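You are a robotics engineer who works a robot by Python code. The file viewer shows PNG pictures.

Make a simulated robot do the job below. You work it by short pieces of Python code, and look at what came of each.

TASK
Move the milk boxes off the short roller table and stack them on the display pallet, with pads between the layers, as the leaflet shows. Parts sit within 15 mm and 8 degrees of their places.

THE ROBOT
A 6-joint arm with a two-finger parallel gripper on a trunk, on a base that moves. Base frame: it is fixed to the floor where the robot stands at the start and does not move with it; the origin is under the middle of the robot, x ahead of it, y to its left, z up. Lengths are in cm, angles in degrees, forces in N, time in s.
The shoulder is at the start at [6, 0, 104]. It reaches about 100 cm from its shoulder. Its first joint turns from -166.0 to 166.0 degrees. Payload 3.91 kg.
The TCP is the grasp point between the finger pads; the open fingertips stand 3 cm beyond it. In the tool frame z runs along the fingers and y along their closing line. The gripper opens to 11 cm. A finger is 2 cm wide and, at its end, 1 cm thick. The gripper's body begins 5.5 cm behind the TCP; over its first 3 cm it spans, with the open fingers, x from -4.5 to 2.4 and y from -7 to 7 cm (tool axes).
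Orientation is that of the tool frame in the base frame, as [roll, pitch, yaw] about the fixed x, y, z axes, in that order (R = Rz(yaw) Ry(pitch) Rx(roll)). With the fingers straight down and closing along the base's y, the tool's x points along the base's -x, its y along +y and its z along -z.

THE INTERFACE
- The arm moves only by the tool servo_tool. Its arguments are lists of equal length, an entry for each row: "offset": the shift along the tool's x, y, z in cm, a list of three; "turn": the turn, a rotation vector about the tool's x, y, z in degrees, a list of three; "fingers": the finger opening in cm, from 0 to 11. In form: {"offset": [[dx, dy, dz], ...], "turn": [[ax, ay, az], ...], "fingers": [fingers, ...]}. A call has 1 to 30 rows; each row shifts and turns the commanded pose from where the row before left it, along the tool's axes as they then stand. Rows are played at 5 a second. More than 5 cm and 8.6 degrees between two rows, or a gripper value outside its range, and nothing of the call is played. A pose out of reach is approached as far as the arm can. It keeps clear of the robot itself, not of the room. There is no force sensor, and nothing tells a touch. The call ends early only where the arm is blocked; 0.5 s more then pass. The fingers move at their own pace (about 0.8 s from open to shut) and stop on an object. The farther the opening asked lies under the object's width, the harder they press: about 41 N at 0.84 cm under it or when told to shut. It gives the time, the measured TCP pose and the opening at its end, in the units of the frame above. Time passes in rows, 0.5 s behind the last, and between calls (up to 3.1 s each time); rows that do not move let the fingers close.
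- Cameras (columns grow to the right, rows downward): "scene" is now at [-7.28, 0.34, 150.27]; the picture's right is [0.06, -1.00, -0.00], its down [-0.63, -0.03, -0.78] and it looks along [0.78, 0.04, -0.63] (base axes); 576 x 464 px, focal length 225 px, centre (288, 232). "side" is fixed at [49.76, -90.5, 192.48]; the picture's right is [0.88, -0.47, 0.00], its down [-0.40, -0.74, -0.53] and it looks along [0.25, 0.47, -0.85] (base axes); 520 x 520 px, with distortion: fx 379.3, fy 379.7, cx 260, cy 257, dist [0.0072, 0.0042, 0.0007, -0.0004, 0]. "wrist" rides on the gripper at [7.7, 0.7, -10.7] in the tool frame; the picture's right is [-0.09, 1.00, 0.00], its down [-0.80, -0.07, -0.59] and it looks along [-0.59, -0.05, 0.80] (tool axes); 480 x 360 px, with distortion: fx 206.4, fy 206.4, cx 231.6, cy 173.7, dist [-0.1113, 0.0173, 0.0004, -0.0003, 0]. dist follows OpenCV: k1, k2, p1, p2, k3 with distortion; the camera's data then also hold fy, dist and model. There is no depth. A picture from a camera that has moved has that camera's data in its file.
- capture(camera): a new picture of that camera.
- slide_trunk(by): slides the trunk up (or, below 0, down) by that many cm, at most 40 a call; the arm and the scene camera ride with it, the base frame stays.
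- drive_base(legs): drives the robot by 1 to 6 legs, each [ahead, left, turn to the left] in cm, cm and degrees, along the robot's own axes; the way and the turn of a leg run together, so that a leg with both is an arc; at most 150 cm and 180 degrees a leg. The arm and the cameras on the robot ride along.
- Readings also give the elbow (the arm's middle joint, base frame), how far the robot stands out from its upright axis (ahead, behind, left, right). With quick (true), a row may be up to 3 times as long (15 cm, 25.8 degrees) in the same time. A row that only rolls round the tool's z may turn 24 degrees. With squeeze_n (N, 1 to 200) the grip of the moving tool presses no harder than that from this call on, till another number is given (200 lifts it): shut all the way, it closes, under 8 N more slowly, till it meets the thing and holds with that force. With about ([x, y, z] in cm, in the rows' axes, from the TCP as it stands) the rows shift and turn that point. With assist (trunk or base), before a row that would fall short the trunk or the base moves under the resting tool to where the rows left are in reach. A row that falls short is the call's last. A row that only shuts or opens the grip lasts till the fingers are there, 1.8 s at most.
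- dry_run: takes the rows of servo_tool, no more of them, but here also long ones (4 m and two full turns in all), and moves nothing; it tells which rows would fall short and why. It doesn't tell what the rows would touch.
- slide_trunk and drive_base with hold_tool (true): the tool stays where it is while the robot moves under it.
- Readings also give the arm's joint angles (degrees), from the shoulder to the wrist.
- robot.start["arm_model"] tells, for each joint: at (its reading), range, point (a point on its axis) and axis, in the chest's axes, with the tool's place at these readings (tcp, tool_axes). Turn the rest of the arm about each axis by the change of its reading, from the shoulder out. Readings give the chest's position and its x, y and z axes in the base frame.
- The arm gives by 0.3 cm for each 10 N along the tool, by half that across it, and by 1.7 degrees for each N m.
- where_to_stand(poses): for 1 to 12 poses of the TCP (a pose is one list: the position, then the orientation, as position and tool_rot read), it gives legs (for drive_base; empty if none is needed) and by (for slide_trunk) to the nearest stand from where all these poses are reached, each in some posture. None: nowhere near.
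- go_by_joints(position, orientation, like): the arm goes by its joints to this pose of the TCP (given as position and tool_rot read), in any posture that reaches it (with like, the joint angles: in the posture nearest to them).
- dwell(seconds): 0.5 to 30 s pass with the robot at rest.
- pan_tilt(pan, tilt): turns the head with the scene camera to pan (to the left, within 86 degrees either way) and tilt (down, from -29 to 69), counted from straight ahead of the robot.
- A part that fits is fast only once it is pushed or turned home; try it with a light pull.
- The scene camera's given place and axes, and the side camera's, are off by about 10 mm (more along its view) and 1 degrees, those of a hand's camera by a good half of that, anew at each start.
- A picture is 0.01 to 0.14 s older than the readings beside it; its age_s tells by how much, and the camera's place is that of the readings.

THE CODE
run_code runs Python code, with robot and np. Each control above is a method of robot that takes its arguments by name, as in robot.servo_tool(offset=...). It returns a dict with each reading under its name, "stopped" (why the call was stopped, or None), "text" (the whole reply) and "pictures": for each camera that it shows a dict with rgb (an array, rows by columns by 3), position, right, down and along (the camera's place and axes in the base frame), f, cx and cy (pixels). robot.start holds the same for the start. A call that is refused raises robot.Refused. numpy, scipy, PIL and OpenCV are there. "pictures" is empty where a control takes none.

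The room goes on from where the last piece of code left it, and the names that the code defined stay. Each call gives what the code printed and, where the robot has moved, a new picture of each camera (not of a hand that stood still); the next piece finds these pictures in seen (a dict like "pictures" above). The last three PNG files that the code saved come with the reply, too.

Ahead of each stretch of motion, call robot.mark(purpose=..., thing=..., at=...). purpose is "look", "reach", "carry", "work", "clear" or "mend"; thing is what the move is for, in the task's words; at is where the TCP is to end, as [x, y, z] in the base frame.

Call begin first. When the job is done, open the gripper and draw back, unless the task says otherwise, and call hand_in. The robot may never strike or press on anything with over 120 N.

Request:
begin()

```text
The code runs in /workdir/runs/start0.
time_s: 0.0
position: [17.27, -43.51, 102.58]
tool_rot: [179.9, 0.0, 180.0]
width: 11.0
joint angles: [67.1, 26.9, 0.0, 91.5, 0.0, 61.7, -67.1]
elbow: [11.8, -14.05, 144.83]
trunk travel left (down, up): [-45.5, 8.5]
robot x, y, heading: [0.22, 0.0, 0.2]
stands out: [28.4, 28.0, 28.0, 50.5]
chest position: [-0.13, -0.11, 103.96]
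chest axes: [[1.0, 0.0, 0.0], [0.0, 1.0, 0.0013], [0.0, -0.0013, 1.0]]
head pan, tilt: [3.2, 39.0]
at 0 s; pictures: scene, wrist, side
```

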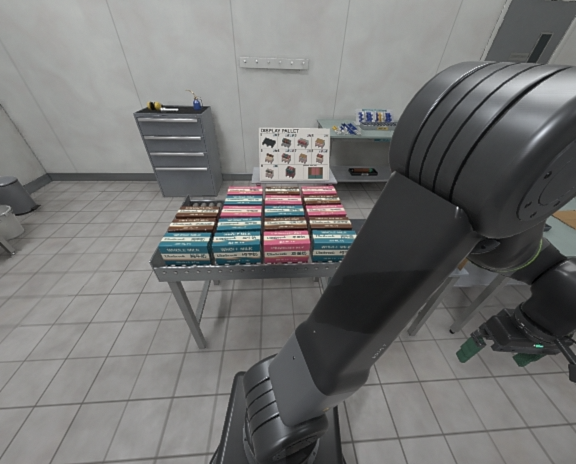

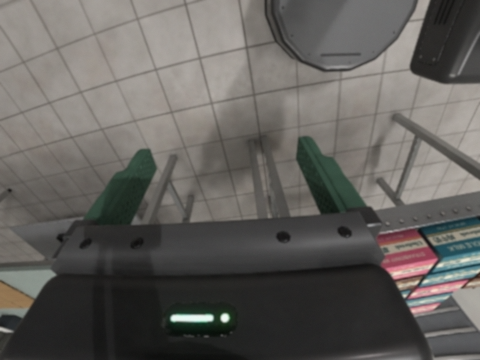

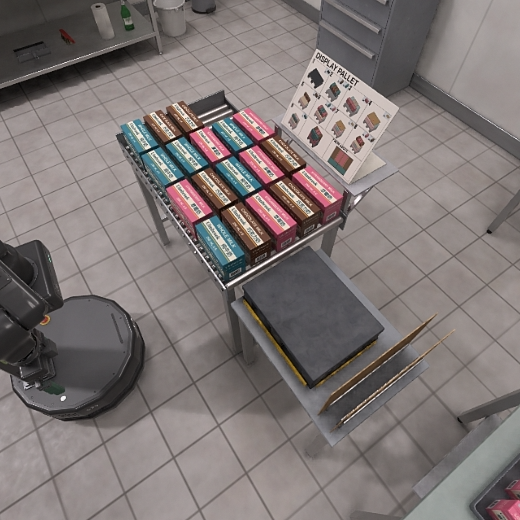

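```python
from PIL import Image
import cv2, json
print({k:(v if k not in('pictures',) else None) for k,v in robot.start.items()})
P=robot.start['pictures']
for k,v in P.items():
    print(k,{a:b for a,b in v.items() if a!='rgb'})
def crop(p,box,s,name):
    im=Image.fromarray(p['rgb'] if isinstance(p,dict) else p).crop(box)
    im=im.resize((int(im.width*s),int(im.height*s)),Image.LANCZOS); im.save(name); 
crop(P['scene'],(245,115,345,195),10,'a.png')
crop(P['side'],(270,40,410,190),7,'b.png')
crop(P['side'],(100,70,470,460),3,'c.png')
```

```text
{'stopped': None, 'text': 'time_s: 0.0\nposition: [17.27, -43.51, 102.58]\ntool_rot: [179.9, 0.0, 180.0]\nwidth: 11.0\njoint angles: [67.1, 26.9, 0.0, 91.5, 0.0, 61.7, -67.1]\nelbow: [11.8, -14.05, 144.83]\ntrunk travel left (down, up): [-45.5, 8.5]\nrobot x, y, heading: [0.22, 0.0, 0.2]\nstands out: [28.4, 28.0, 28.0, 50.5]\nchest position: [-0.13, -0.11, 103.96]\nchest axes: [[1.0, 0.0, 0.0], [0.0, 1.0, 0.0013], [0.0, -0.0013, 1.0]]\nhead pan, tilt: [3.2, 39.0]', 'time_s': 0.0, 'position': [17.27, -43.51, 102.58], 'tool_rot': [179.9, 0.0, 180.0], 'width': 11.0, 'joint angles': [67.1, 26.9, 0.0, 91.5, 0.0, 61.7, -67.1], 'elbow': [11.8, -14.05, 144.83], 'trunk travel left (down, up)': [-45.5, 8.5], 'robot x, y, heading': [0.22, 0.0, 0.2], 'stands out': [28.4, 28.0, 28.0, 50.5], 'chest position': [-0.13, -0.11, 103.96], 'chest axes': [[1.0, 0.0, 0.0], [0.0, 1.0, 0.0013], [0.0, -0.0013, 1.0]], 'head pan, tilt': [3.2, 39.0], 'pictures': None, 'arm_model': {'at': [67.07, 26.87, 0.0, 91.46, -0.02, 61.65, -67.06], 'range': [[-164.0, 164.0], [-84.0, 118.0], [0.0, 0.0], [2.0, 152.0], [-164.0, 164.0], [-115.0, 115.0], [-172.0, 172.0]], 'point': [[6.0, 0.12, -17.99], [6.0, 0.14, 0.01], [8.28, -5.22, 11.53], [11.84, -13.6, 40.65], [14.86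, -20.77, 30.79], [17.26, -43.16, 19.2], [17.26, -43.17, 12.2]], 'axis': [[0.0, -0.0013, -1.0], [0.921, 0.3896, -0.0006], [0.0, 0.0, 0.0], [0.921, 0.3896, -0.0006], [0.3429, -0.8113, -0.4736], [0.9209, 0.3897, -0.0008], [-0.0002, -0.0016, -1.0]], 'slides': [False, False, False, False, False, False, False], 'tcp': [17.26, -43.2, -1.3], 'tool_axes': [[-1.0, 0.0, 0.0002], [0.0, 1.0, -0.0016], [-0.0002, -0.0016, -1.0]]}}
scene {'position': array([ -7.28,   0.34, 150.27]), 'right': array([ 0.0557, -0.9984, -0.0013]), 'down': array([-0.6282, -0.034 , -0.7773]), 'along': array([ 0.7761,  0.0441, -0.6291]), 'f': 225.0, 'cx': 288.0, 'cy': 232.0, 'age_s': 0.03}
wrist {'position': array([  9.62, -42.78, 113.1 ]), 'right': array([0.0887, 0.996 , 0.0014]), 'down': array([ 0.8016, -0.0722,  0.5936]), 'along': array([ 0.5914, -0.0516, -0.8047]), 'f': 206.4, 'cx': 231.6, 'cy': 173.7, 'fy': 206.4, 'dist': array([-0.1113,  0.0173,  0.0004, -0.0003,  0.    ]), 'model': 'radial', 'age_s': 0.052}
side {'position': array([ 49.76, -90.5 , 192.48]), 'right': array([ 0.8804, -0.4742,  0.    ]), 'down': array([-0.4011, -0.7449, -0.5332]), 'along': array([ 0.2528,  0.4694, -0.846 ]), 'f': 379.3, 'cx': 260.0, 'cy': 257.0, 'fy': 379.7, 'dist': array([ 0.0072,  0.0042,  0.0007, -0.0004,  0.    ]), 'model': 'radial', 'age_s': 0.093}
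at 0 s; pictures: a.png, b.png, c.png
```

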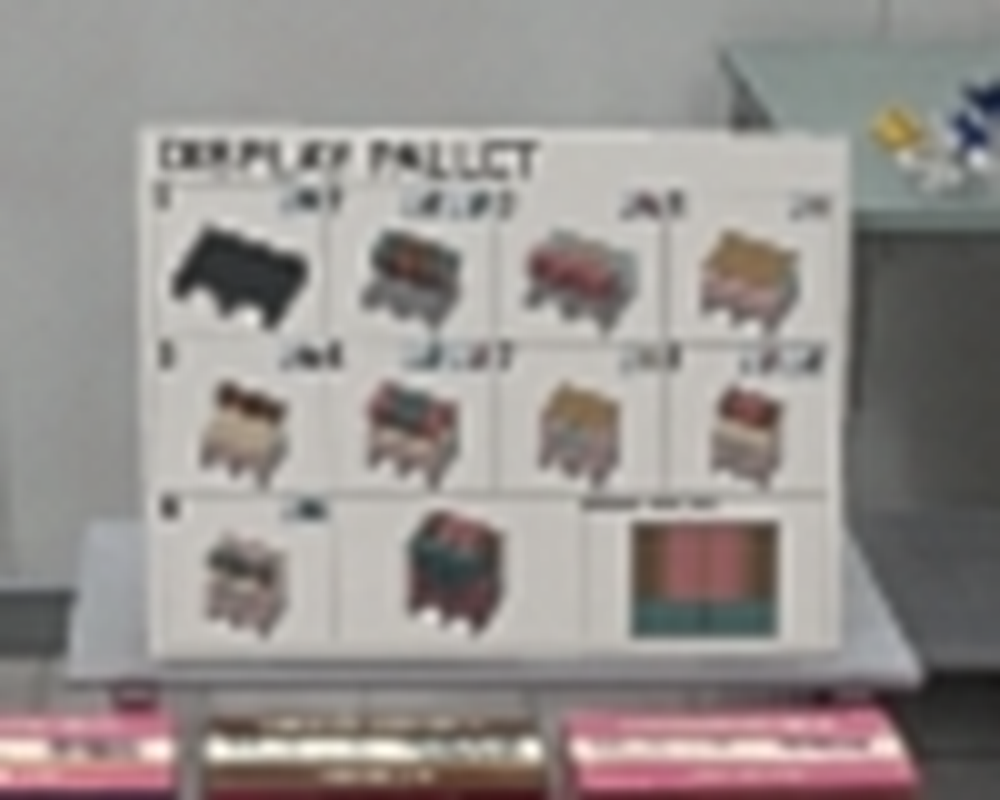

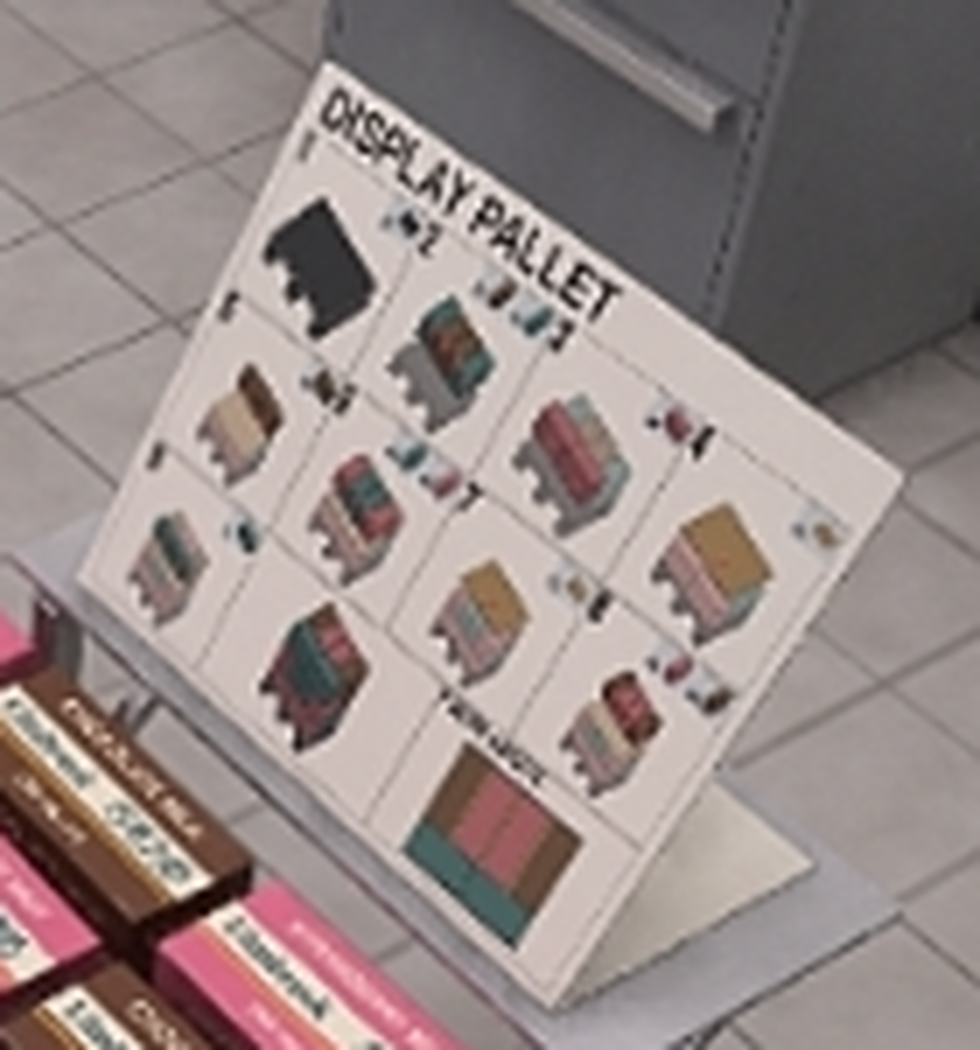

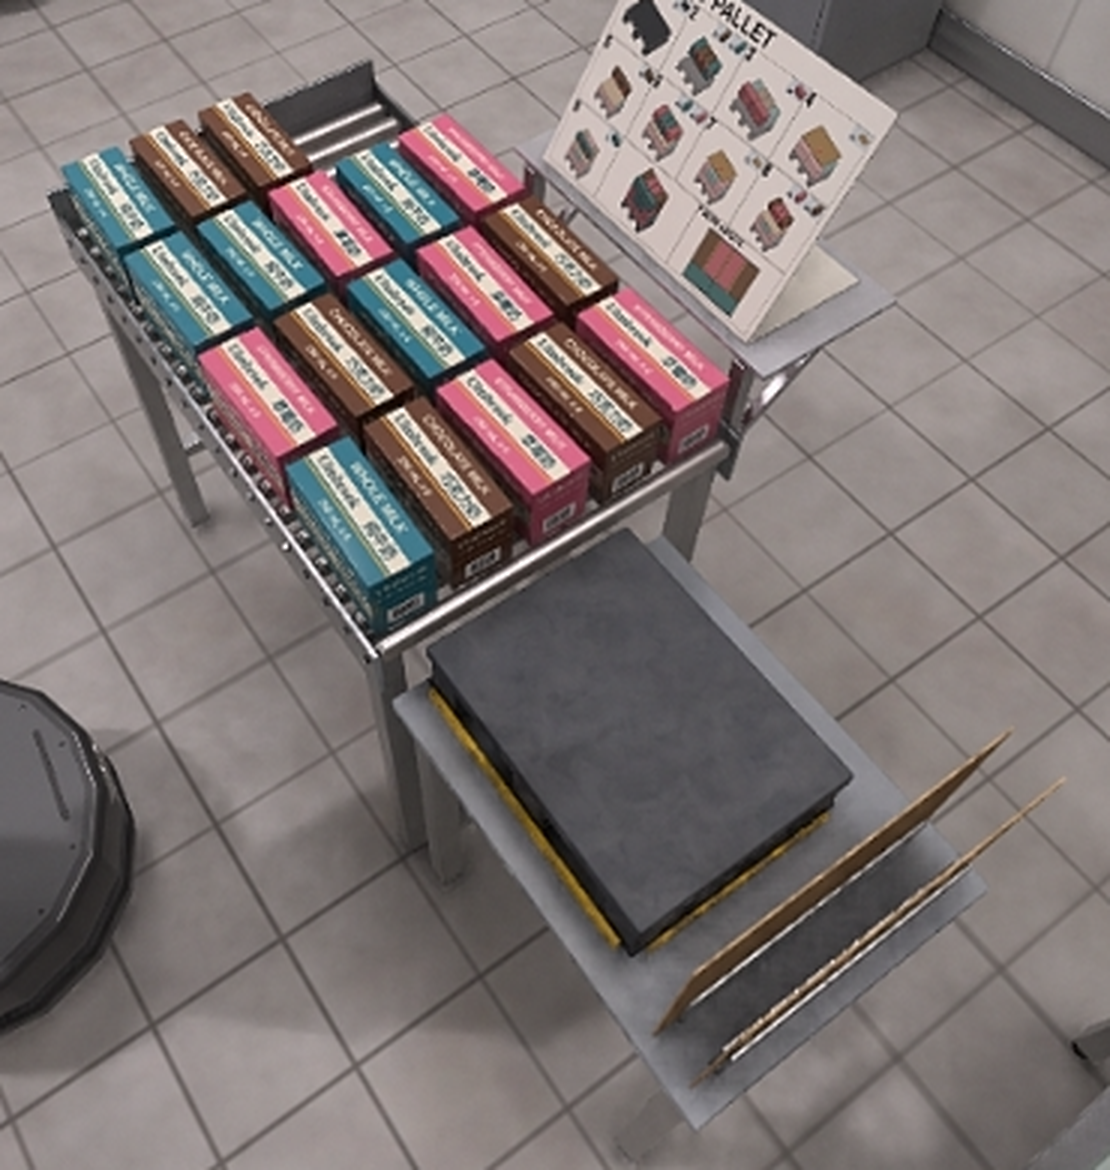

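```python
from scipy.spatial.transform import Rotation as Rot
from PIL import ImageDraw
import pickle, time
def cap(cam,n=1):
    ims=[];p=None
    for i in range(n):
        r=robot.capture(camera=cam); p=r['pictures'][cam]; ims.append(p['rgb'].astype(float))
    p=dict(p); p['rgb']=np.clip(np.mean(ims,0)+.5,0,255).astype(np.uint8); p['sd']=np.std(ims,0).mean()
    return p
def Kd(p):
    K=np.array([[p['f'],0,p['cx']],[0,p.get('fy',p['f']),p['cy']],[0,0,1.]]); d=np.array(p.get('dist',np.zeros(5)),float); return K,d
def Rc(p): return np.array([p['right'],p['down'],p['along']],float)
def proj(p,X):
    X=np.atleast_2d(np.array(X,float)); K,d=Kd(p)
    c=(X-p['position'])@Rc(p).T
    x=c[:,0]/c[:,2]; y=c[:,1]/c[:,2]; r2=x*x+y*y
    k=1+d[0]*r2+d[1]*r2*r2+d[4]*r2**3
    xd=x*k+2*d[2]*x*y+d[3]*(r2+2*x*x); yd=y*k+d[2]*(r2+2*y*y)+2*d[3]*x*y
    return np.c_[K[0,0]*xd+K[0,2],K[1,1]*yd+K[1,2]]
def ray(p,uv):
    K,d=Kd(p); uv=np.array(uv,float).reshape(-1,1,2)
    n=cv2.undistortPointsIter(uv,K,d,None,None,(cv2.TERM_CRITERIA_COUNT|cv2.TERM_CRITERIA_EPS,100,1e-9)).reshape(-1,2)
    v=np.c_[n,np.ones(len(n))]@Rc(p); return v/np.linalg.norm(v,axis=1)[:,None]
def onz(p,uv,z):
    v=ray(p,uv); t=(z-p['position'][2])/v[:,2]; return p['position']+v*t[:,None]
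def tri(*obs):
    A=np.zeros((3,3));b=np.zeros(3);L=[]
    for p,uv in obs:
        v=ray(p,uv)[0]; M=np.eye(3)-np.outer(v,v); A+=M; b+=M@p['position']; L.append((M,p['position']))
    X=np.linalg.solve(A,b); return X,[np.linalg.norm(M@(X-o)) for M,o in L]
def zoom(p,box,s,name,grid=10,pts=None,lines=None):
    rgb=p['rgb'] if isinstance(p,dict) else p
    im=Image.fromarray(rgb).crop(box); im=im.resize((int(im.width*s),int(im.height*s)),Image.BICUBIC)
    d=ImageDraw.Draw(im)
    f=lambda u,v:((u+.5-box[0])*s,(v+.5-box[1])*s)
    if grid:
        for u in range(-(-box[0]//grid)*grid,box[2],grid):
            x,_=f(u,0); d.line([(x,0),(x,8)],fill=(255,255,0)); d.text((x+2,8),str(u),fill=(255,255,0))
        for v in range(-(-box[1]//grid)*grid,box[3],grid):
            _,y=f(0,v); d.line([(0,y),(8,y)],fill=(255,255,0)); d.text((10,y-4),str(v),fill=(255,255,0))
    if pts is not None:
        for u,v in pts:
            x,y=f(u,v); d.ellipse([x-2,y-2,x+2,y+2],fill=(0,255,0))
    if lines is not None:
        for L in lines: d.line([f(*q) for q in L],fill=(0,255,0),width=1)
    im.save(name)
sc0=cap('scene',12); sd0=cap('side',12); print(sc0['sd'],sd0['sd'])
zoom(sc0,(140,170,370,290),5,'a.png')
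zoom(sd0,(110,85,360,300),5,'b.png')
zoom(sd0,(220,235,470,460),5,'c.png')
```

```text
0.7164514033245561 0.716337335860287
at 0 s; pictures: a.png, b.png, c.png
```

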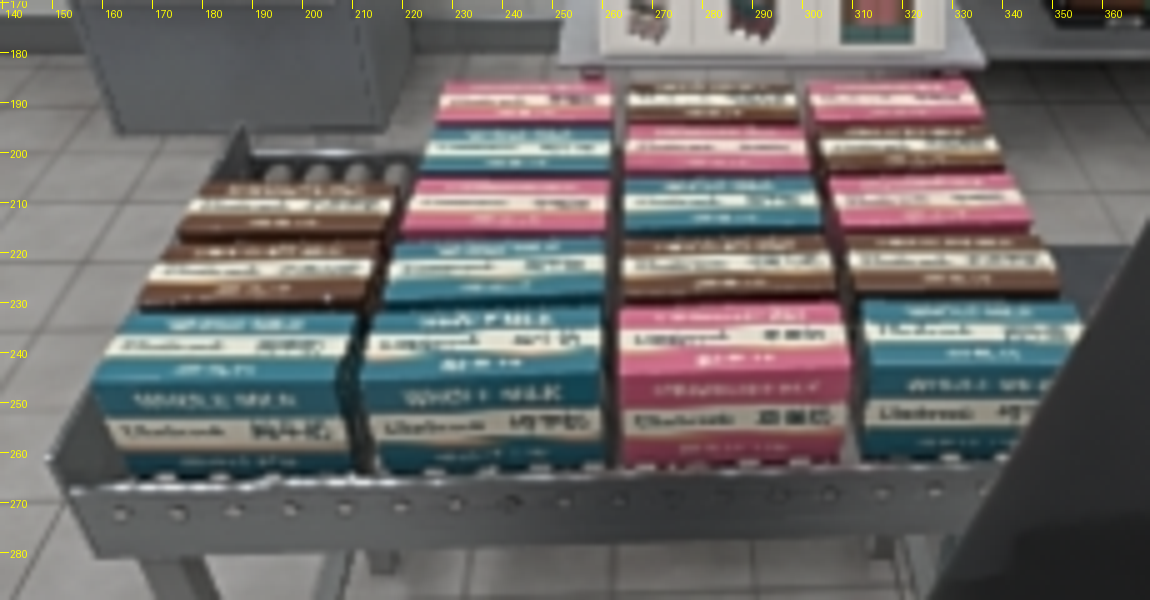

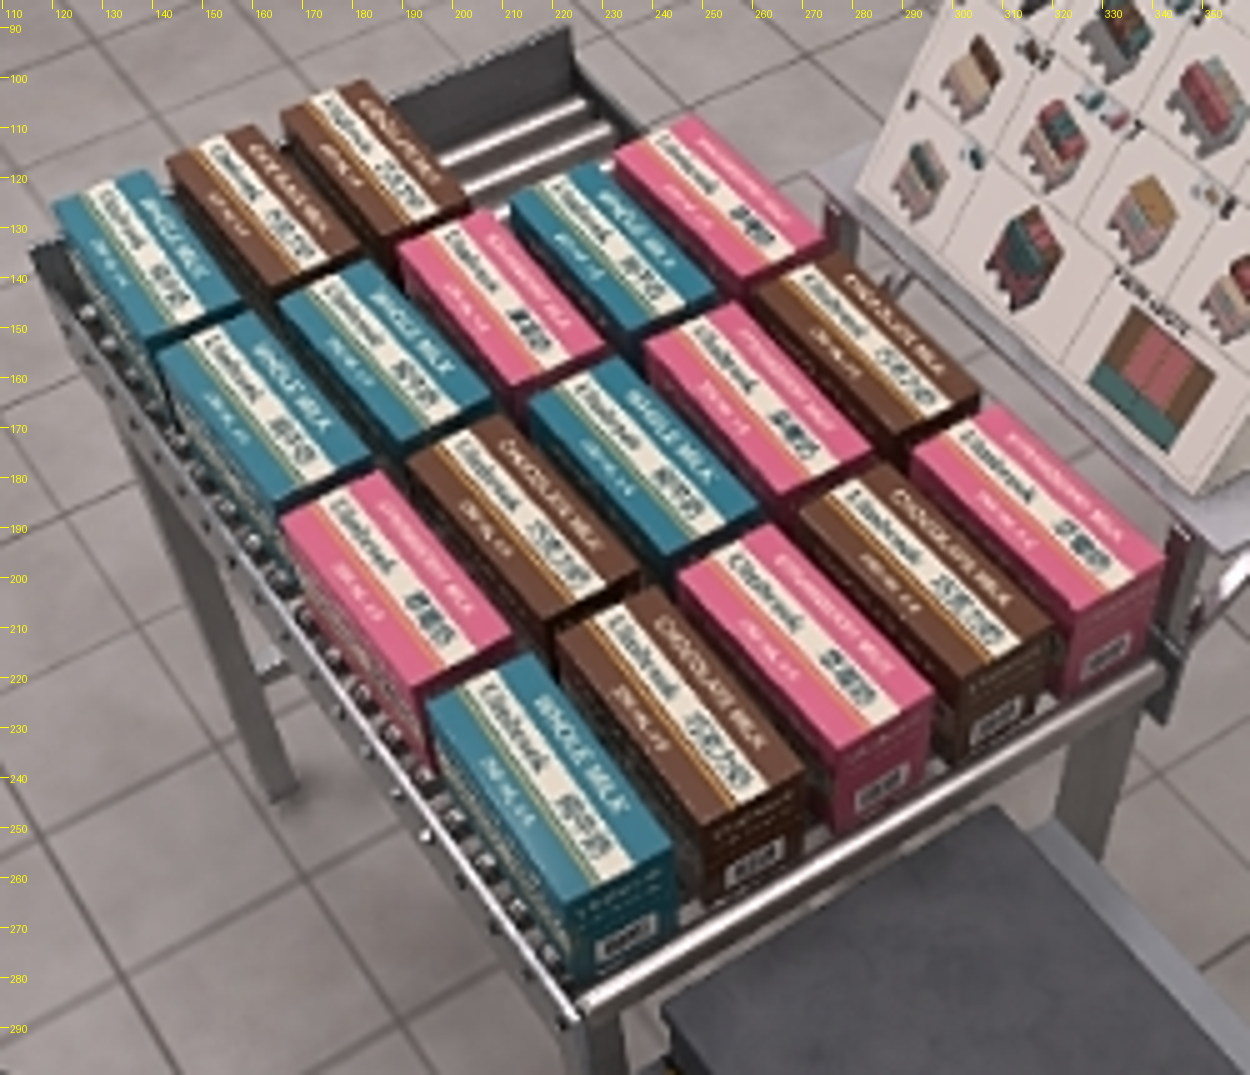

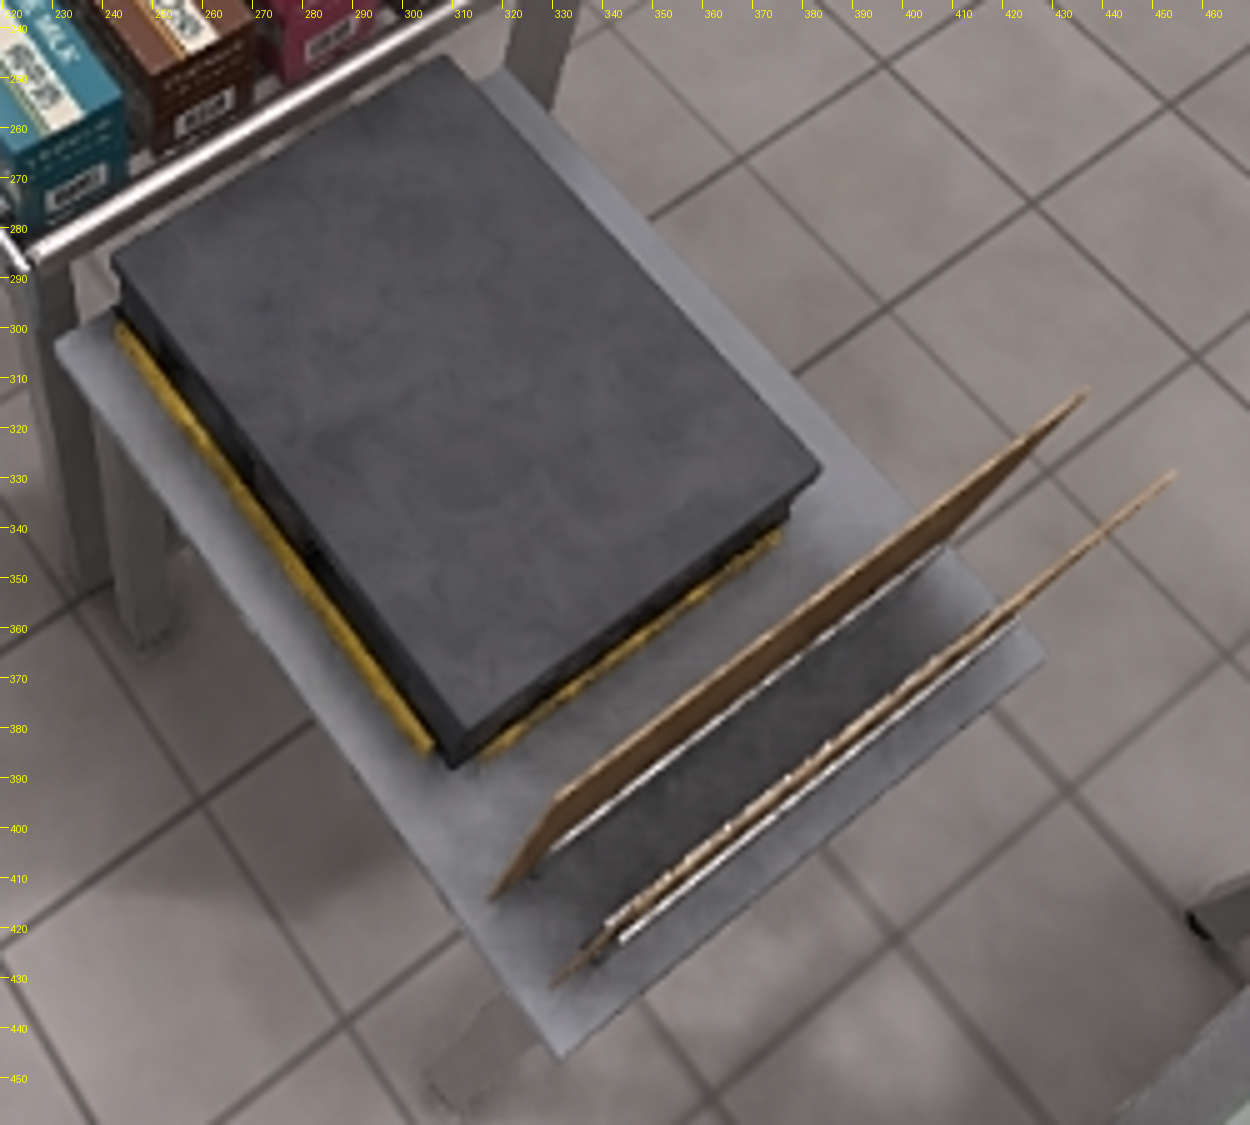

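```python
def Z(x,y,b,s): return (x/s+b[0]-.5,y/s+b[1]-.5)
A=lambda x,y:Z(x,y,(140,170),5); B=lambda x,y:Z(x,y,(110,85),5); C=lambda x,y:Z(x,y,(220,235),5)
np.set_printoptions(precision=2,suppress=True,linewidth=160)
pairs=[((92,382),(53,203)),((338,380),(148,343)),((135,313),(145,170)),((360,312),(243,302)),
((617,376),(279,516)),((851,373),(415,688)),((620,306),(378,470)),((840,303),(513,635)),
((812,122),(912,452)),((985,120),(1079,611)),((808,82),(997,406)),((968,79),(1165,558)),
((436,122),(613,152)),((612,121),(741,281)),((447,82),(692,115)),((611,81),(825,238))]
for a,b in pairs:
    print(*tri((sc0,A(*a)),(sd0,B(*b))))
for z in (55,60,65,70):
    X=onz(sd0,[C(111,260),C(443,55),C(823,466),C(466,731)],z); print(z,X[:,:2].ravel(),np.linalg.norm(X-np.roll(X,1,0),axis=1))
zoom(sc0,(330,180,576,400),4,'a.png')
```

```text
[61.35 60.27 83.31] [np.float64(1.0773445051327886), np.float64(1.077344505132784)]
[62.97 39.23 83.31] [np.float64(0.8700442829608839), np.float64(0.8700442829608853)]
[69.81 60.16 83.99] [np.float64(1.2849615085291266), np.float64(1.2849615085291048)]
[71.54 39.83 83.82] [np.float64(1.0406792651732875), np.float64(1.040679265173296)]
[65.44 15.39 83.31] [np.float64(0.311164422863174), np.float64(0.3111644228631698)]
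[67.99 -5.02 82.84] [np.float64(0.1147373832084844), np.float64(0.11473738320847923)]
[74.03 16.08 83.96] [np.float64(0.664886024921052), np.float64(0.6648860249210747)]
[76.28 -4.3  83.84] [np.float64(0.2550019873823622), np.float64(0.2550019873823599)]
[112.1   -1.48  82.87] [np.float64(0.3750391112035141), np.float64(0.3750391112034975)]
[114.21 -21.99  83.06] [np.float64(0.13758133153050228), np.float64(0.13758133153049493)]
[120.27  -0.95  83.79] [np.float64(0.5151139788683063), np.float64(0.5151139788683251)]
[122.61 -20.89  83.83] [np.float64(0.20930283152410015), np.float64(0.2093028315241006)]
[107.19  42.42  83.82] [np.float64(0.8871582494521139), np.float64(0.8871582494521311)]
[109.28  22.05  83.62] [np.float64(0.6448771724615682), np.float64(0.6448771724615875)]
[115.43  43.04  84.56] [np.float64(1.0598327358906503), np.float64(1.059832735890636)]
[118.11  23.3   84.03] [np.float64(0.8821770308562856), np.float64(0.8821770308563067)]
55 [ 77.52 -23.2  112.15 -18.96 117.55 -64.91  82.74 -68.75] [45.85 34.89 46.27 35.02]
60 [ 76.51 -25.65 109.88 -21.56 115.08 -65.84  81.54 -69.54] [44.18 33.62 44.58 33.75]
65 [ 75.5  -28.09 107.61 -24.16 112.62 -66.77  80.34 -70.33] [42.51 32.35 42.9  32.47]
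70 [ 74.49 -30.54 105.34 -26.76 110.15 -67.7   79.14 -71.12] [40.85 31.08 41.22 31.2 ]
at 0 s; pictures: a.png
```

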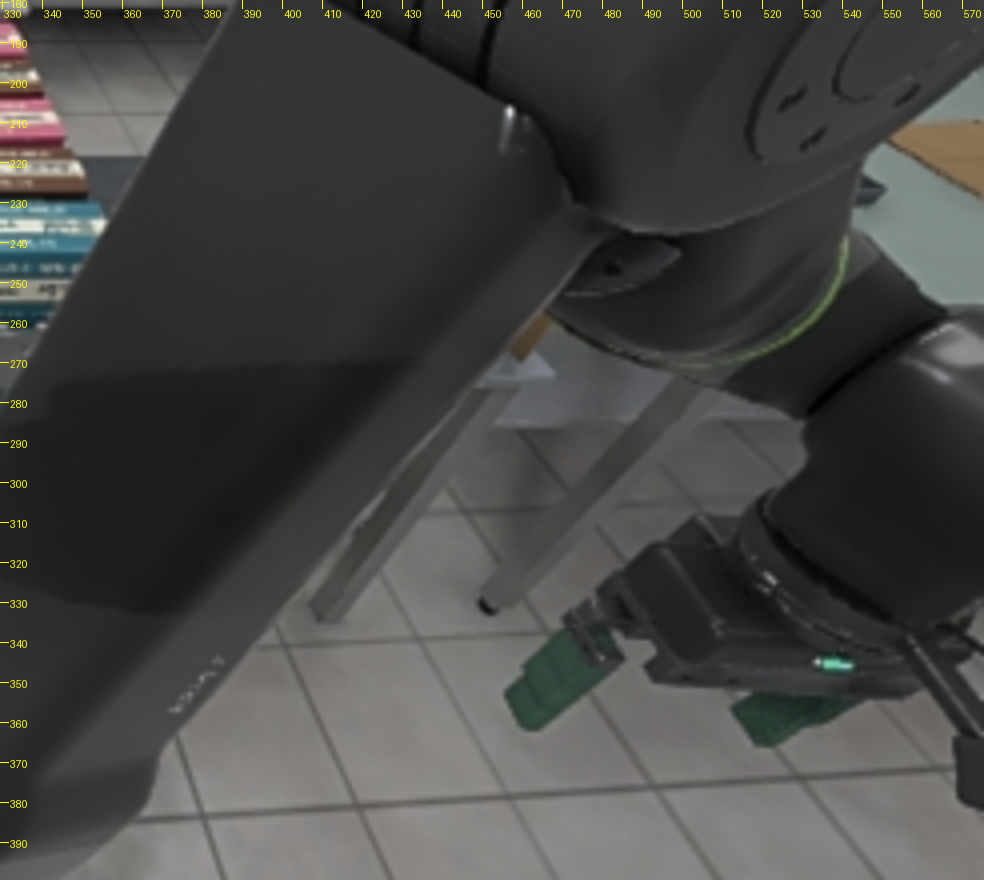

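```python
th=np.radians(5.7)
def uv(X,th=th):
    X=np.atleast_2d(X); return np.c_[X[:,0]*np.cos(th)+X[:,1]*np.sin(th),-X[:,0]*np.sin(th)+X[:,1]*np.cos(th),X[:,2]]
print('legs side',uv(onz(sd0,[(166,244),(239,360),(249,364),(311,456)],0)))
print('legs scene',uv(onz(sc0,[(203,347),(411,334)],0)))
X,e=tri((sc0,Z(555,376,(330,180),4)),(sd0,C(560,1057)));print('stand corner',uv(X),e)
X,e=tri((sc0,Z(520,362,(330,180),4)),(sd0,C(551,988)));print('pad corner',uv(X),e)
X,e=tri((sc0,A(50,462)),(sd0,B(32,250)));print('table end stop',uv(X),e)
for z in (55,58,61):
    print(z,uv(onz(sd0,[C(55,345),C(502,68),C(1046,655),C(560,1057)],z)).ravel())
# leaflet
ls=[Z(140,125,(245,115),10),Z(852,135,(245,115),10),Z(840,652,(245,115),10),Z(148,655,(245,115),10)]
ld=[Z(328,62,(270,40),7),Z(905,475,(270,40),7),Z(553,1008,(270,40),7),Z(77,578,(270,40),7)]
L=[]
for a,b in zip(ls,ld):
    X,e=tri((sc0,a),(sd0,b)); L.append(X); print(X,uv(X),e)
W,H=1260,900
for nm,p,q in (('a.png',sc0,ls),('b.png',sd0,ld)):
    Hm=cv2.getPerspectiveTransform(np.float32([(0,0),(W,0),(W,H),(0,H)]),np.float32(q))
    Image.fromarray(cv2.warpPerspective(p['rgb'],Hm,(W,H),flags=cv2.INTER_LANCZOS4|cv2.WARP_INVERSE_MAP)).save(nm)
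zoom(sd0,(0,220,330,480),4,'c.png',grid=20)
```

```text
legs side [[ 65.89  45.58   0.  ]
 [ 64.65 -40.03   0.  ]
 [ 67.78 -44.61   0.  ]
 [ 68.3  -94.89   0.  ]]
legs scene [[ 61.92  53.62   0.  ]
 [ 64.37 -85.59   0.  ]]
stand corner [[ 66.69 -96.42  59.17]] [np.float64(0.2105364993442896), np.float64(0.21053649934427918)]
pad corner [[ 68.78 -92.99  59.58]] [np.float64(0.09476946120165013), np.float64(0.09476946120167215)]
table end stop [[64.75 59.27 75.76]] [np.float64(1.2427638191185575), np.float64(1.242763819118533)]
55 [ 67.05 -34.71  55.   113.13 -33.95  55.   113.72 -95.83  55.    67.7  -96.36  55.  ]
58 [ 66.47 -36.02  58.   111.55 -35.28  58.   112.13 -95.81  58.    67.11 -96.33  58.  ]
61 [ 65.89 -37.34  61.   109.96 -36.61  61.   110.53 -95.79  61.    66.51 -96.3   61.  ]
[136.53  25.86 113.6 ] [[138.43  12.17 113.6 ]] [np.float64(0.701591865610926), np.float64(0.701591865610937)]
[141.21 -16.92 113.04] [[138.83 -30.86 113.04]] [np.float64(0.01635625215620451), np.float64(0.016356252156193418)]
[126.9  -18.08  85.63] [[124.47 -30.6   85.63]] [np.float64(0.061869562311608256), np.float64(0.06186956231162824)]
[122.16  25.37  86.  ] [[124.07  13.12  86.  ]] [np.float64(0.7071129985297641), np.float64(0.707112998529782)]
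at 0 s; pictures: a.png, b.png, c.png
```

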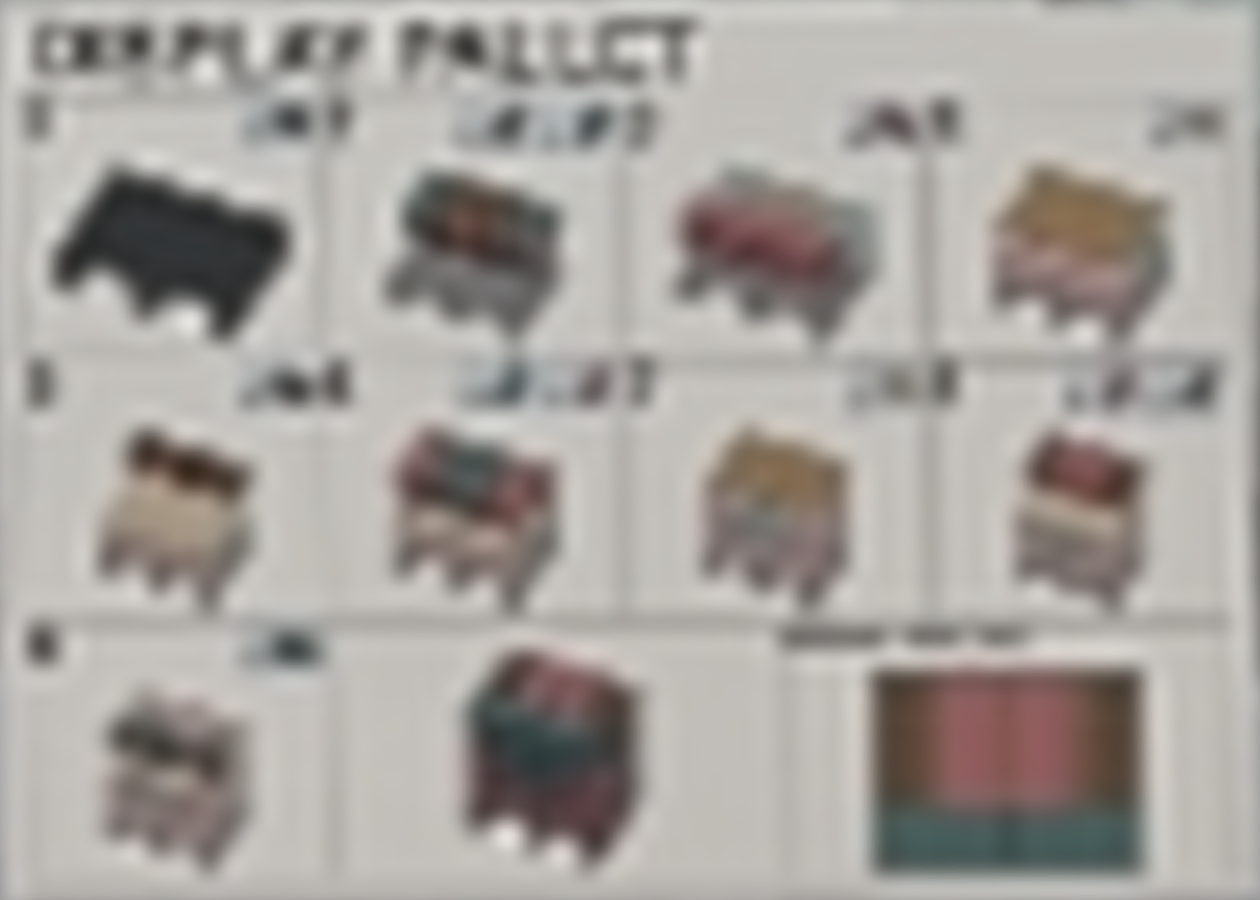

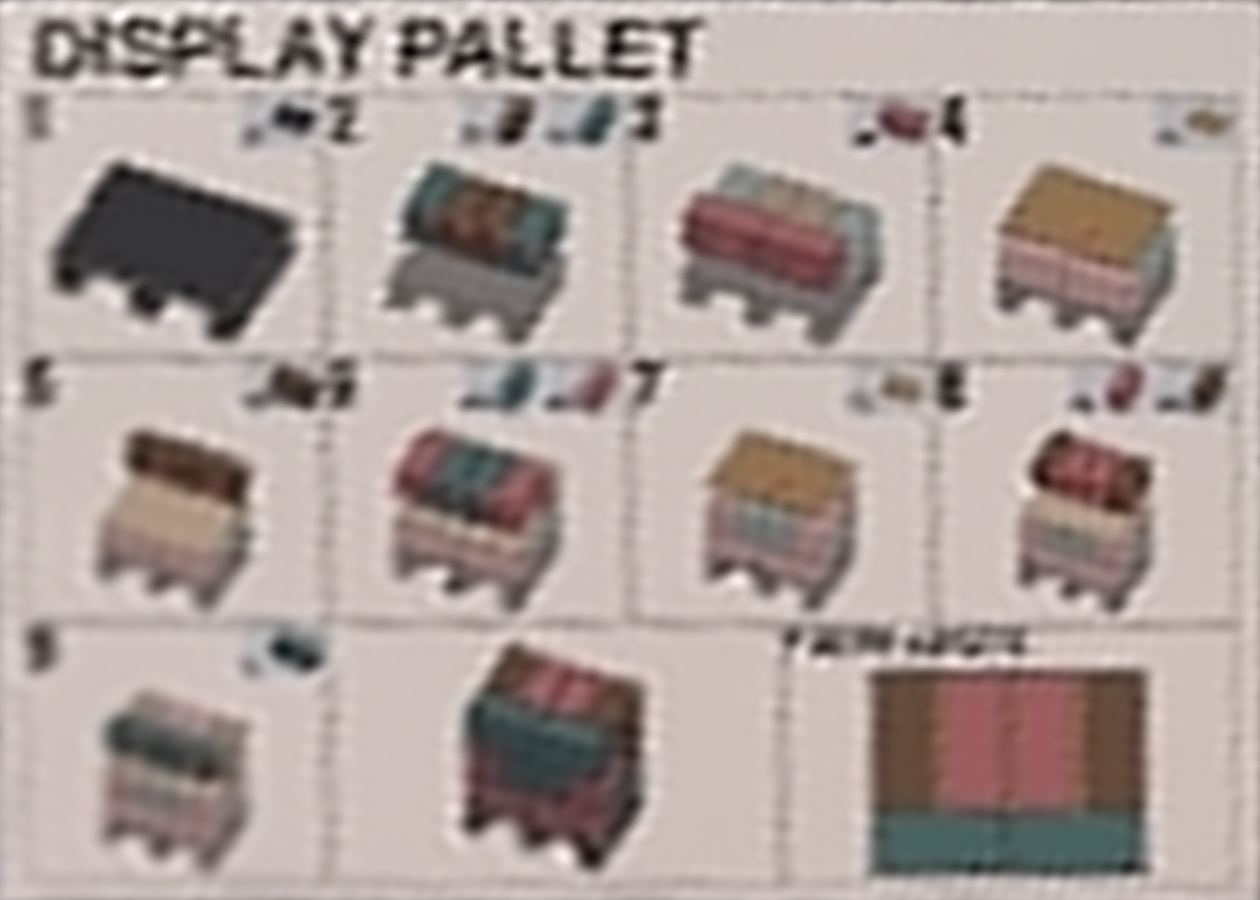

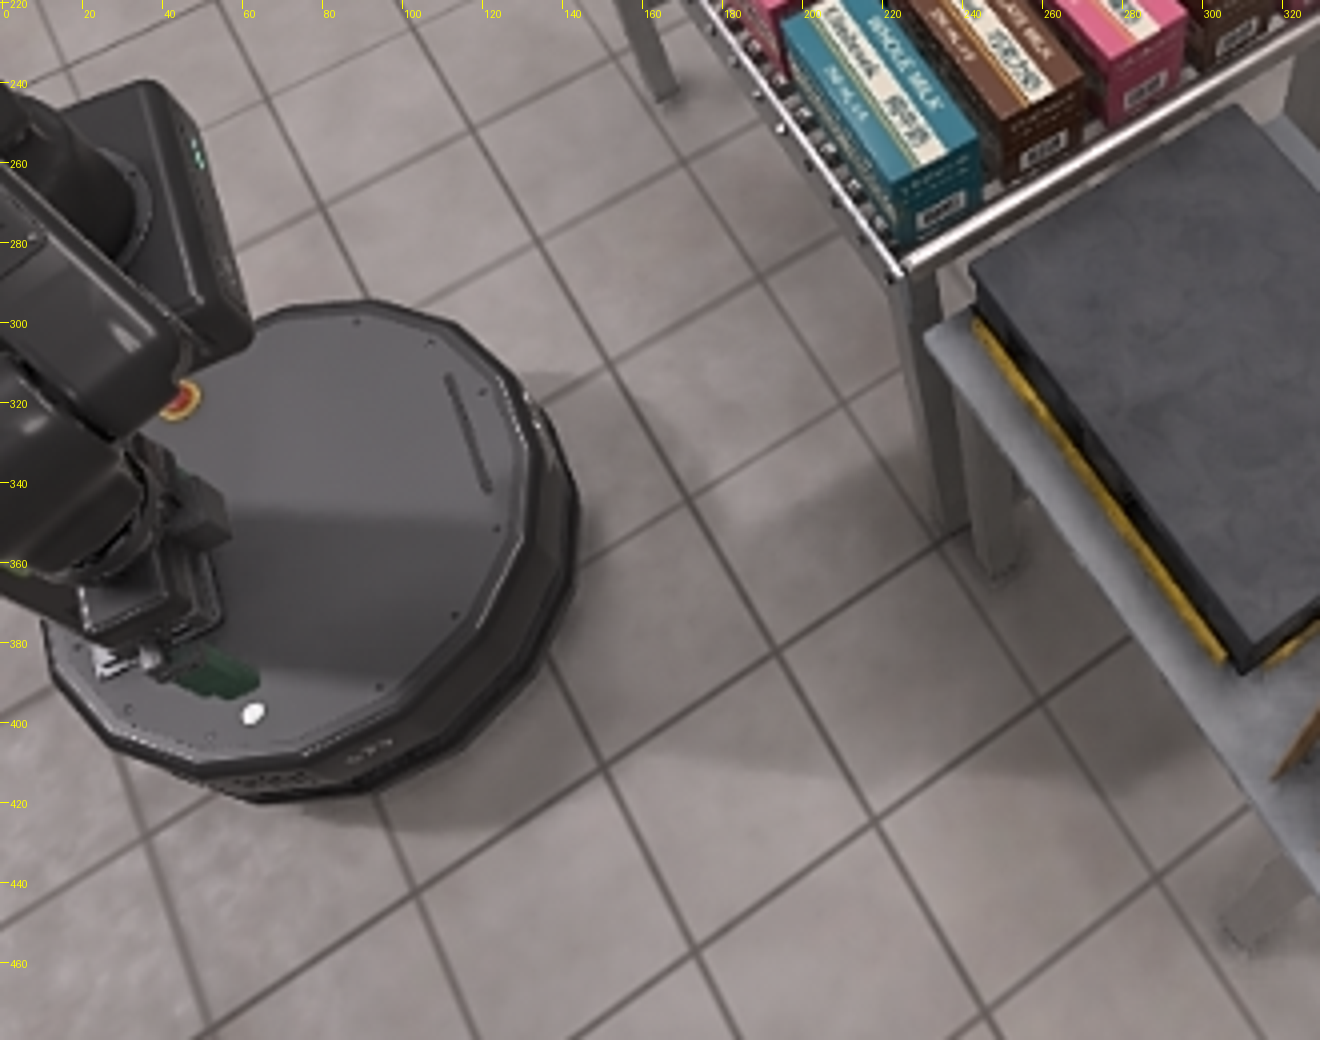

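```python
def Rz(a): return Rot.from_euler('z',a,degrees=True).as_matrix()
TH=5.7
def W(u,v,z): return Rz(TH)@np.array([u,v,z],float)
def U(X): return np.array(X,float)@Rz(TH)
print('plate',U(onz(sd0,[(38,240),(62,302)],86)),U(onz(sd0,[(38,240),(62,302)],75)))
print('green table',U(onz(sd0,[(412,495),(520,375)],80)))
state={'r':robot.start}
LOG=[]
def show(r):
    print('t',r['time_s'],'pos',r['position'],'uvz',U(r['position']),'rot',r['tool_rot'],'w',r['width'],'q',r['joint angles'],'base',r['robot x, y, heading'],'stopped',r['stopped'])
def drive_to(u,v,head=None,**kw):
    x,y,h=state['r']['robot x, y, heading']; head=TH if head is None else head
    d=Rz(-h)@(W(u,v,0)-np.array([x,y,0])); dh=head-h
    # an arc: the chord is turned by half of the turn
    d=Rz(-dh/2)@d
    r=robot.drive_base(legs=[[float(d[0]),float(d[1]),float(dh)]],**kw); state['r']=r; show(r); print(r['text']); return r
robot.mark(purpose='reach',thing='milk boxes',at=[float(a) for a in W(47,-79.5,102.6)])
r=drive_to(30,-36)
```

```text
plate [[ 19.28   8.58  86.  ]
 [ 18.39 -18.81  86.  ]] [[ 17.08  19.27  75.  ]
 [ 16.1  -10.94  75.  ]]
green table [[  72.41 -115.79   80.  ]
 [ 120.39 -112.37   80.  ]]
t 3.1 pos [54.64, -74.53, 102.55] uvz [ 46.97 -79.59 102.55] rot [180.0, 0.1, -174.5] w 11.0 q [67.1, 26.9, 0.0, 91.4, 0.0, 61.8, -67.1] base [33.11, -33.09, 5.5] stopped None
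time_s: 3.1
position: [54.64, -74.53, 102.55]
tool_rot: [180.0, 0.1, -174.5]
width: 11.0
joint angles: [67.1, 26.9, 0.0, 91.4, 0.0, 61.8, -67.1]
elbow: [46.24, -45.37, 144.51]
trunk travel left (down, up): [-45.5, 8.5]
robot x, y, heading: [33.11, -33.09, 5.5]
stands out: [28.4, 28.0, 28.0, 50.5]
chest position: [33.36, -33.23, 103.97]
chest axes: [[0.9954, 0.0957, 0.0], [-0.0957, 0.9954, 0.0014], [0.0002, -0.0014, 1.0]]
head pan, tilt: [3.2, 39.0]
at 3 s; pictures: scene, wrist, side
```

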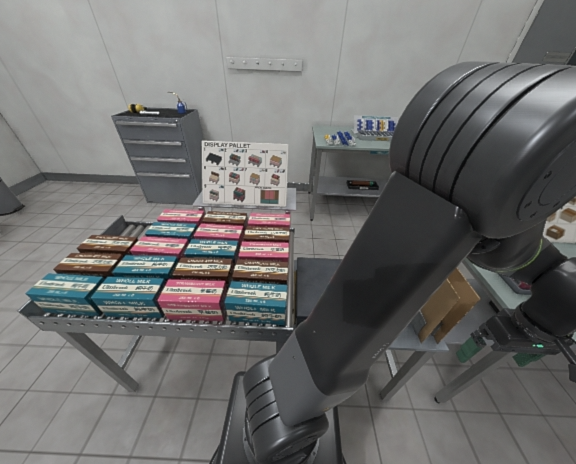

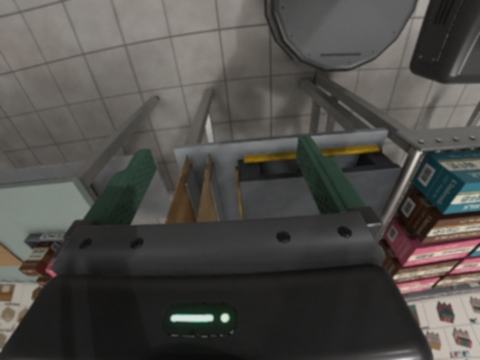

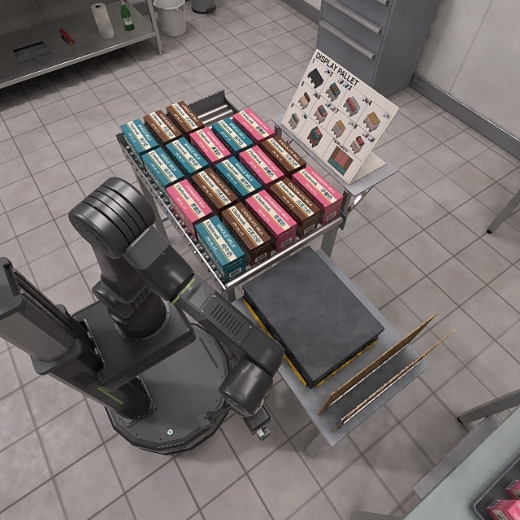

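```python
PICS={'sc0':sc0,'sd0':sd0}
def snap(tag,cams=('scene','wrist','side'),n=6):
    for c in cams:
        p=cap(c,n); p['tcp']=np.array(state['r']['position']); p['rot']=np.array(state['r']['tool_rot']); p['width']=state['r']['width']
        PICS[{'scene':'sc','wrist':'w','side':'sd'}[c]+str(tag)]=p
snap(1)
AM=robot.start['arm_model']
def RT(e): return Rot.from_euler('xyz',e,degrees=True).as_matrix()
def rv(v): return Rot.from_rotvec(np.radians(v)).as_matrix()
def fk(q,chest=None,full=False):
    r=state['r']; cp=np.array(r['chest position']); CA=np.array(r['chest axes']).T
    if chest is not None: cp,CA=chest
    R=np.eye(3);t=np.zeros(3);pts=[]
    for i in range(7):
        a=np.array(AM['axis'][i]); p=np.array(AM['point'][i]); pts.append(cp+CA@(R@p+t))
        if i==2: continue
        Ri=rv(a/np.linalg.norm(a)*(q[i]-AM['at'][i])); t=t+R@(p-Ri@p); R=R@Ri
    X=cp+CA@(R@np.array(AM['tcp'])+t); RR=CA@R@np.array(AM['tool_axes']).T
    return (X,RR,pts) if full else (X,RR)
from scipy.optimize import least_squares
LO=np.array([a[0] for a in AM['range']]);HI=np.array([a[1] for a in AM['range']]); IX=[0,1,3,4,5,6]
def ik(X,R,q0,chest=None):
    def f(x):
        q=np.zeros(7);q[IX]=x; a,b=fk(q,chest); return np.r_[a-X,Rot.from_matrix(b@R.T).as_rotvec()*30]
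    s=least_squares(f,np.clip(np.array(q0,float)[IX],LO[IX]+.01,HI[IX]-.01),bounds=(LO[IX],HI[IX]),xtol=1e-5,ftol=1e-6)
    q=np.zeros(7);q[IX]=s.x; return q,np.linalg.norm(s.fun)
print(fk(r['joint angles']),r['position'])
DOWN=np.diag([-1.,1,-1])
def ori(yaw=0,tilt=0):
    # yaw about z (table frame); tilt leans the fingers toward the side away from the hand camera
    return Rz(TH+yaw)@rv([0,-tilt,0])@DOWN
cmd={'p':np.array(r['position']),'R':RT(r['tool_rot']),'w':11.0}
def plan(wps,blend=6,vmax=4.6,wmax=8.0,acc=1.6,vend=None):
    # wps: list of (p,R,w[,speed]); rounded corners, eased ends
    Ps=[cmd['p']]+[np.array(w[0],float) for w in wps]; Rs=[cmd['R']]+[w[1] for w in wps]; Ws=[cmd['w']]+[w[2] for w in wps]
    Vs=[(w[3] if len(w)>3 and w[3] else vmax) for w in wps]
    n=len(wps); dr=[Rot.from_matrix(Rs[i+1]@Rs[i].T).as_rotvec() for i in range(n)]
    Ls=np.array([max(np.linalg.norm(Ps[i+1]-Ps[i]),np.degrees(np.linalg.norm(dr[i]))*vmax/wmax,1e-3) for i in range(n)])
    S=np.r_[0,np.cumsum(Ls)]
    bl=[blend]*(n-1) if np.isscalar(blend) else list(blend)
    b=[0]+[min(bl[i],Ls[i]*.5,Ls[i+1]*.5) for i in range(n-1)]+[0]
    def ramp(x,bb):
        if bb<=0: return max(x,0)
        return 0 if x<=-bb else (x if x>=bb else (x+bb)**2/(4*bb))
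    def at(s):
        p=Ps[0].copy();R=Rs[0];w=Ws[0]
        for i in range(n):
            f=(ramp(s-S[i],b[i])-ramp(s-S[i+1],b[i+1]))/Ls[i]
            p=p+f*(Ps[i+1]-Ps[i]); R=Rot.from_rotvec(dr[i]*f).as_matrix()@R; w+=f*(Ws[i+1]-Ws[i])
        return p,R,w
    ss=np.linspace(0,S[-1],600); ds=ss[1]
    v=np.array([Vs[min(np.searchsorted(S,s,'right')-1,n-1)] for s in ss],float)
    v[0]=min(v[0],.5); v[-1]=min(v[-1],.25 if vend is None else vend)
    for i in range(1,len(v)): v[i]=min(v[i],np.sqrt(v[i-1]**2+2*acc*ds))
    for i in range(len(v)-2,-1,-1): v[i]=min(v[i],np.sqrt(v[i+1]**2+2*acc*ds))
    T=np.r_[0,np.cumsum(ds*2/(v[1:]+v[:-1]))]; N=max(1,int(np.ceil(T[-1])))
    return [at(np.interp(T[-1]*k/N,T,ss)) for k in range(1,N+1)]
def rows(path,p0=None,R0=None):
    p=cmd['p'] if p0 is None else p0;R=cmd['R'] if R0 is None else R0;o=[];t=[];f=[]
    for a,b,w in path:
        o.append([round(float(x),4) for x in R.T@(a-p)]); t.append([round(float(x),4) for x in np.degrees(Rot.from_matrix(R.T@b).as_rotvec())]); f.append(round(float(np.clip(w,0,11)),3)); p,R=a,b
    return dict(offset=o,turn=t,fingers=f)
def check(path,chest=None,q0=None,verbose=True):
    q=np.array(state['r']['joint angles'] if q0 is None else q0);Q=[q];E=[]
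    for a,b,w in path:
        q,e=ik(a,b,q,chest);Q.append(q);E.append(e)
    Q=np.array(Q)
    if verbose: print('rows',len(path),'maxerr %.2f'%max(E),'min',Q.min(0).round(),'max',Q.max(0).round(),'step',np.abs(np.diff(Q,axis=0)).max(0).round(),'end',Q[-1].round())
    return Q,max(E)
def play(path,**kw):
    k=int(np.ceil(len(path)/30)); m=int(np.ceil(len(path)/k))
    for i in range(0,len(path),m):
        part=path[i:i+m]; r=robot.servo_tool(**rows(part),**kw); state['r']=r
        cmd['p'],cmd['R'],cmd['w']=part[-1]
        err=np.array(r['position'])-cmd['p']; re=np.degrees(Rot.from_matrix(RT(r['tool_rot'])@cmd['R'].T).as_rotvec())
        show(r); print('   err uvz',U(err),'rot',U(re),'chest z',r['chest position'][2])
        if r['stopped'] or np.linalg.norm(err)>2: print(r['text']); raise RuntimeError('stopped')
    return r
CAMP=np.array([7.7,.7,-10.7])
def wristcam(p,R):
    w=PICS['w1']; R1=RT(w['rot']); c=dict(w); c['position']=p+R@(R1.T@(w['position']-w['tcp']))
    for k in('right','down','along'): c[k]=R@R1.T@w[k]
    return c
Lf=np.array([W(138.5,12.5,113.3),W(138.5,-30.7,113.3),W(124.3,-30.7,85.8),W(124.3,12.5,85.8)])
for (u,v,z,yaw,tilt) in [(118,-14,109,0,45),(117,-14,108,5,45),(119,-14,110,8,50),(119,-15,111,8,55)]:
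    p,R=W(u,v,z),ori(yaw,tilt); c=wristcam(p,R); print(U(c['position']),proj(c,Lf).ravel(),ik(p,R,[0,40,0,60,0,30,0]))
for (u,v,z,yaw,tilt) in [(88,-62,103,0,0),(92,-62,104,0,10)]:
    p,R=W(u,v,z),ori(yaw,tilt); c=wristcam(p,R); print(U(c['position']),proj(c,[W(72,-36,67),W(105,-36,67),W(105,-78,67),W(72,-78,67),W(69,-93,90),W(110,-93,90)]).ravel(),ik(p,R,[0,40,0,60,0,30,0]))
zoom(PICS['w1'],(100,60,480,360),3,'a.png',grid=20)
zoom(PICS['sc1'],(190,130,300,215),10,'b.png')
zoom(PICS['sc1'],(370,240,576,410),5,'c.png')
```

```text
(array([ 54.65, -74.57, 102.62]), array([[-1. , -0.1, -0. ],
       [-0.1,  1. ,  0. ],
       [ 0. ,  0. , -1. ]])) [54.64, -74.53, 102.55]
[105.24 -13.49 111.02] [402.11 205.71 141.51 224.48  95.07  12.99 433.93 -17.19] (array([-23.26,  61.2 ,   0.  ,  33.81, -23.16,  44.76,  33.64]), np.float64(1.6036230095331753e-13))
[104.24 -14.6  110.02] [379.97 212.41 129.87 231.3   87.6   16.76 410.35  12.81] (array([-22.74,  59.17,   0.  ,  38.81, -19.36,  40.  ,  27.65]), np.float64(6.192135925126867e-14))
[106.16 -15.29 110.9 ] [373.43 190.14 115.73 210.54  57.57 -38.11 419.14 -22.75] (array([-21.81,  59.9 ,   0.  ,  35.99, -17.76,  36.23,  23.32]), np.float64(4.691717411163334e-14))
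[106.13 -16.29 110.77] [376.01 172.78 121.76 193.91  45.57 -76.89 442.38 -56.36] (array([-21.09,  57.84,   0.  ,  41.58, -22.78,  28.15,  27.78]), np.float64(5.304720080726518e-10))
[ 80.4  -61.49 113.45] [ 368.8   -28.89  339.39  135.64  175.81  148.17  136.1    -8.04 -352.22 -197.86   85.3   235.43] (array([ 19.64,  41.93,   0.  ,  65.94,  -0.01,  72.12, -19.85]), np.float64(2.1246994971215546e-12))
[ 82.7  -61.49 112.98] [   413.38   -153.66    342.79     90.53    167.97    104.51    107.11    -94.4  -10777.53  -7726.57     78.44    196.95] (array([ 19.51,  41.94,   0.  ,  64.02,   3.71,  64.65, -21.03]), np.float64(1.426695190163683e-14))
at 3 s; pictures: a.png, b.png, c.png
```

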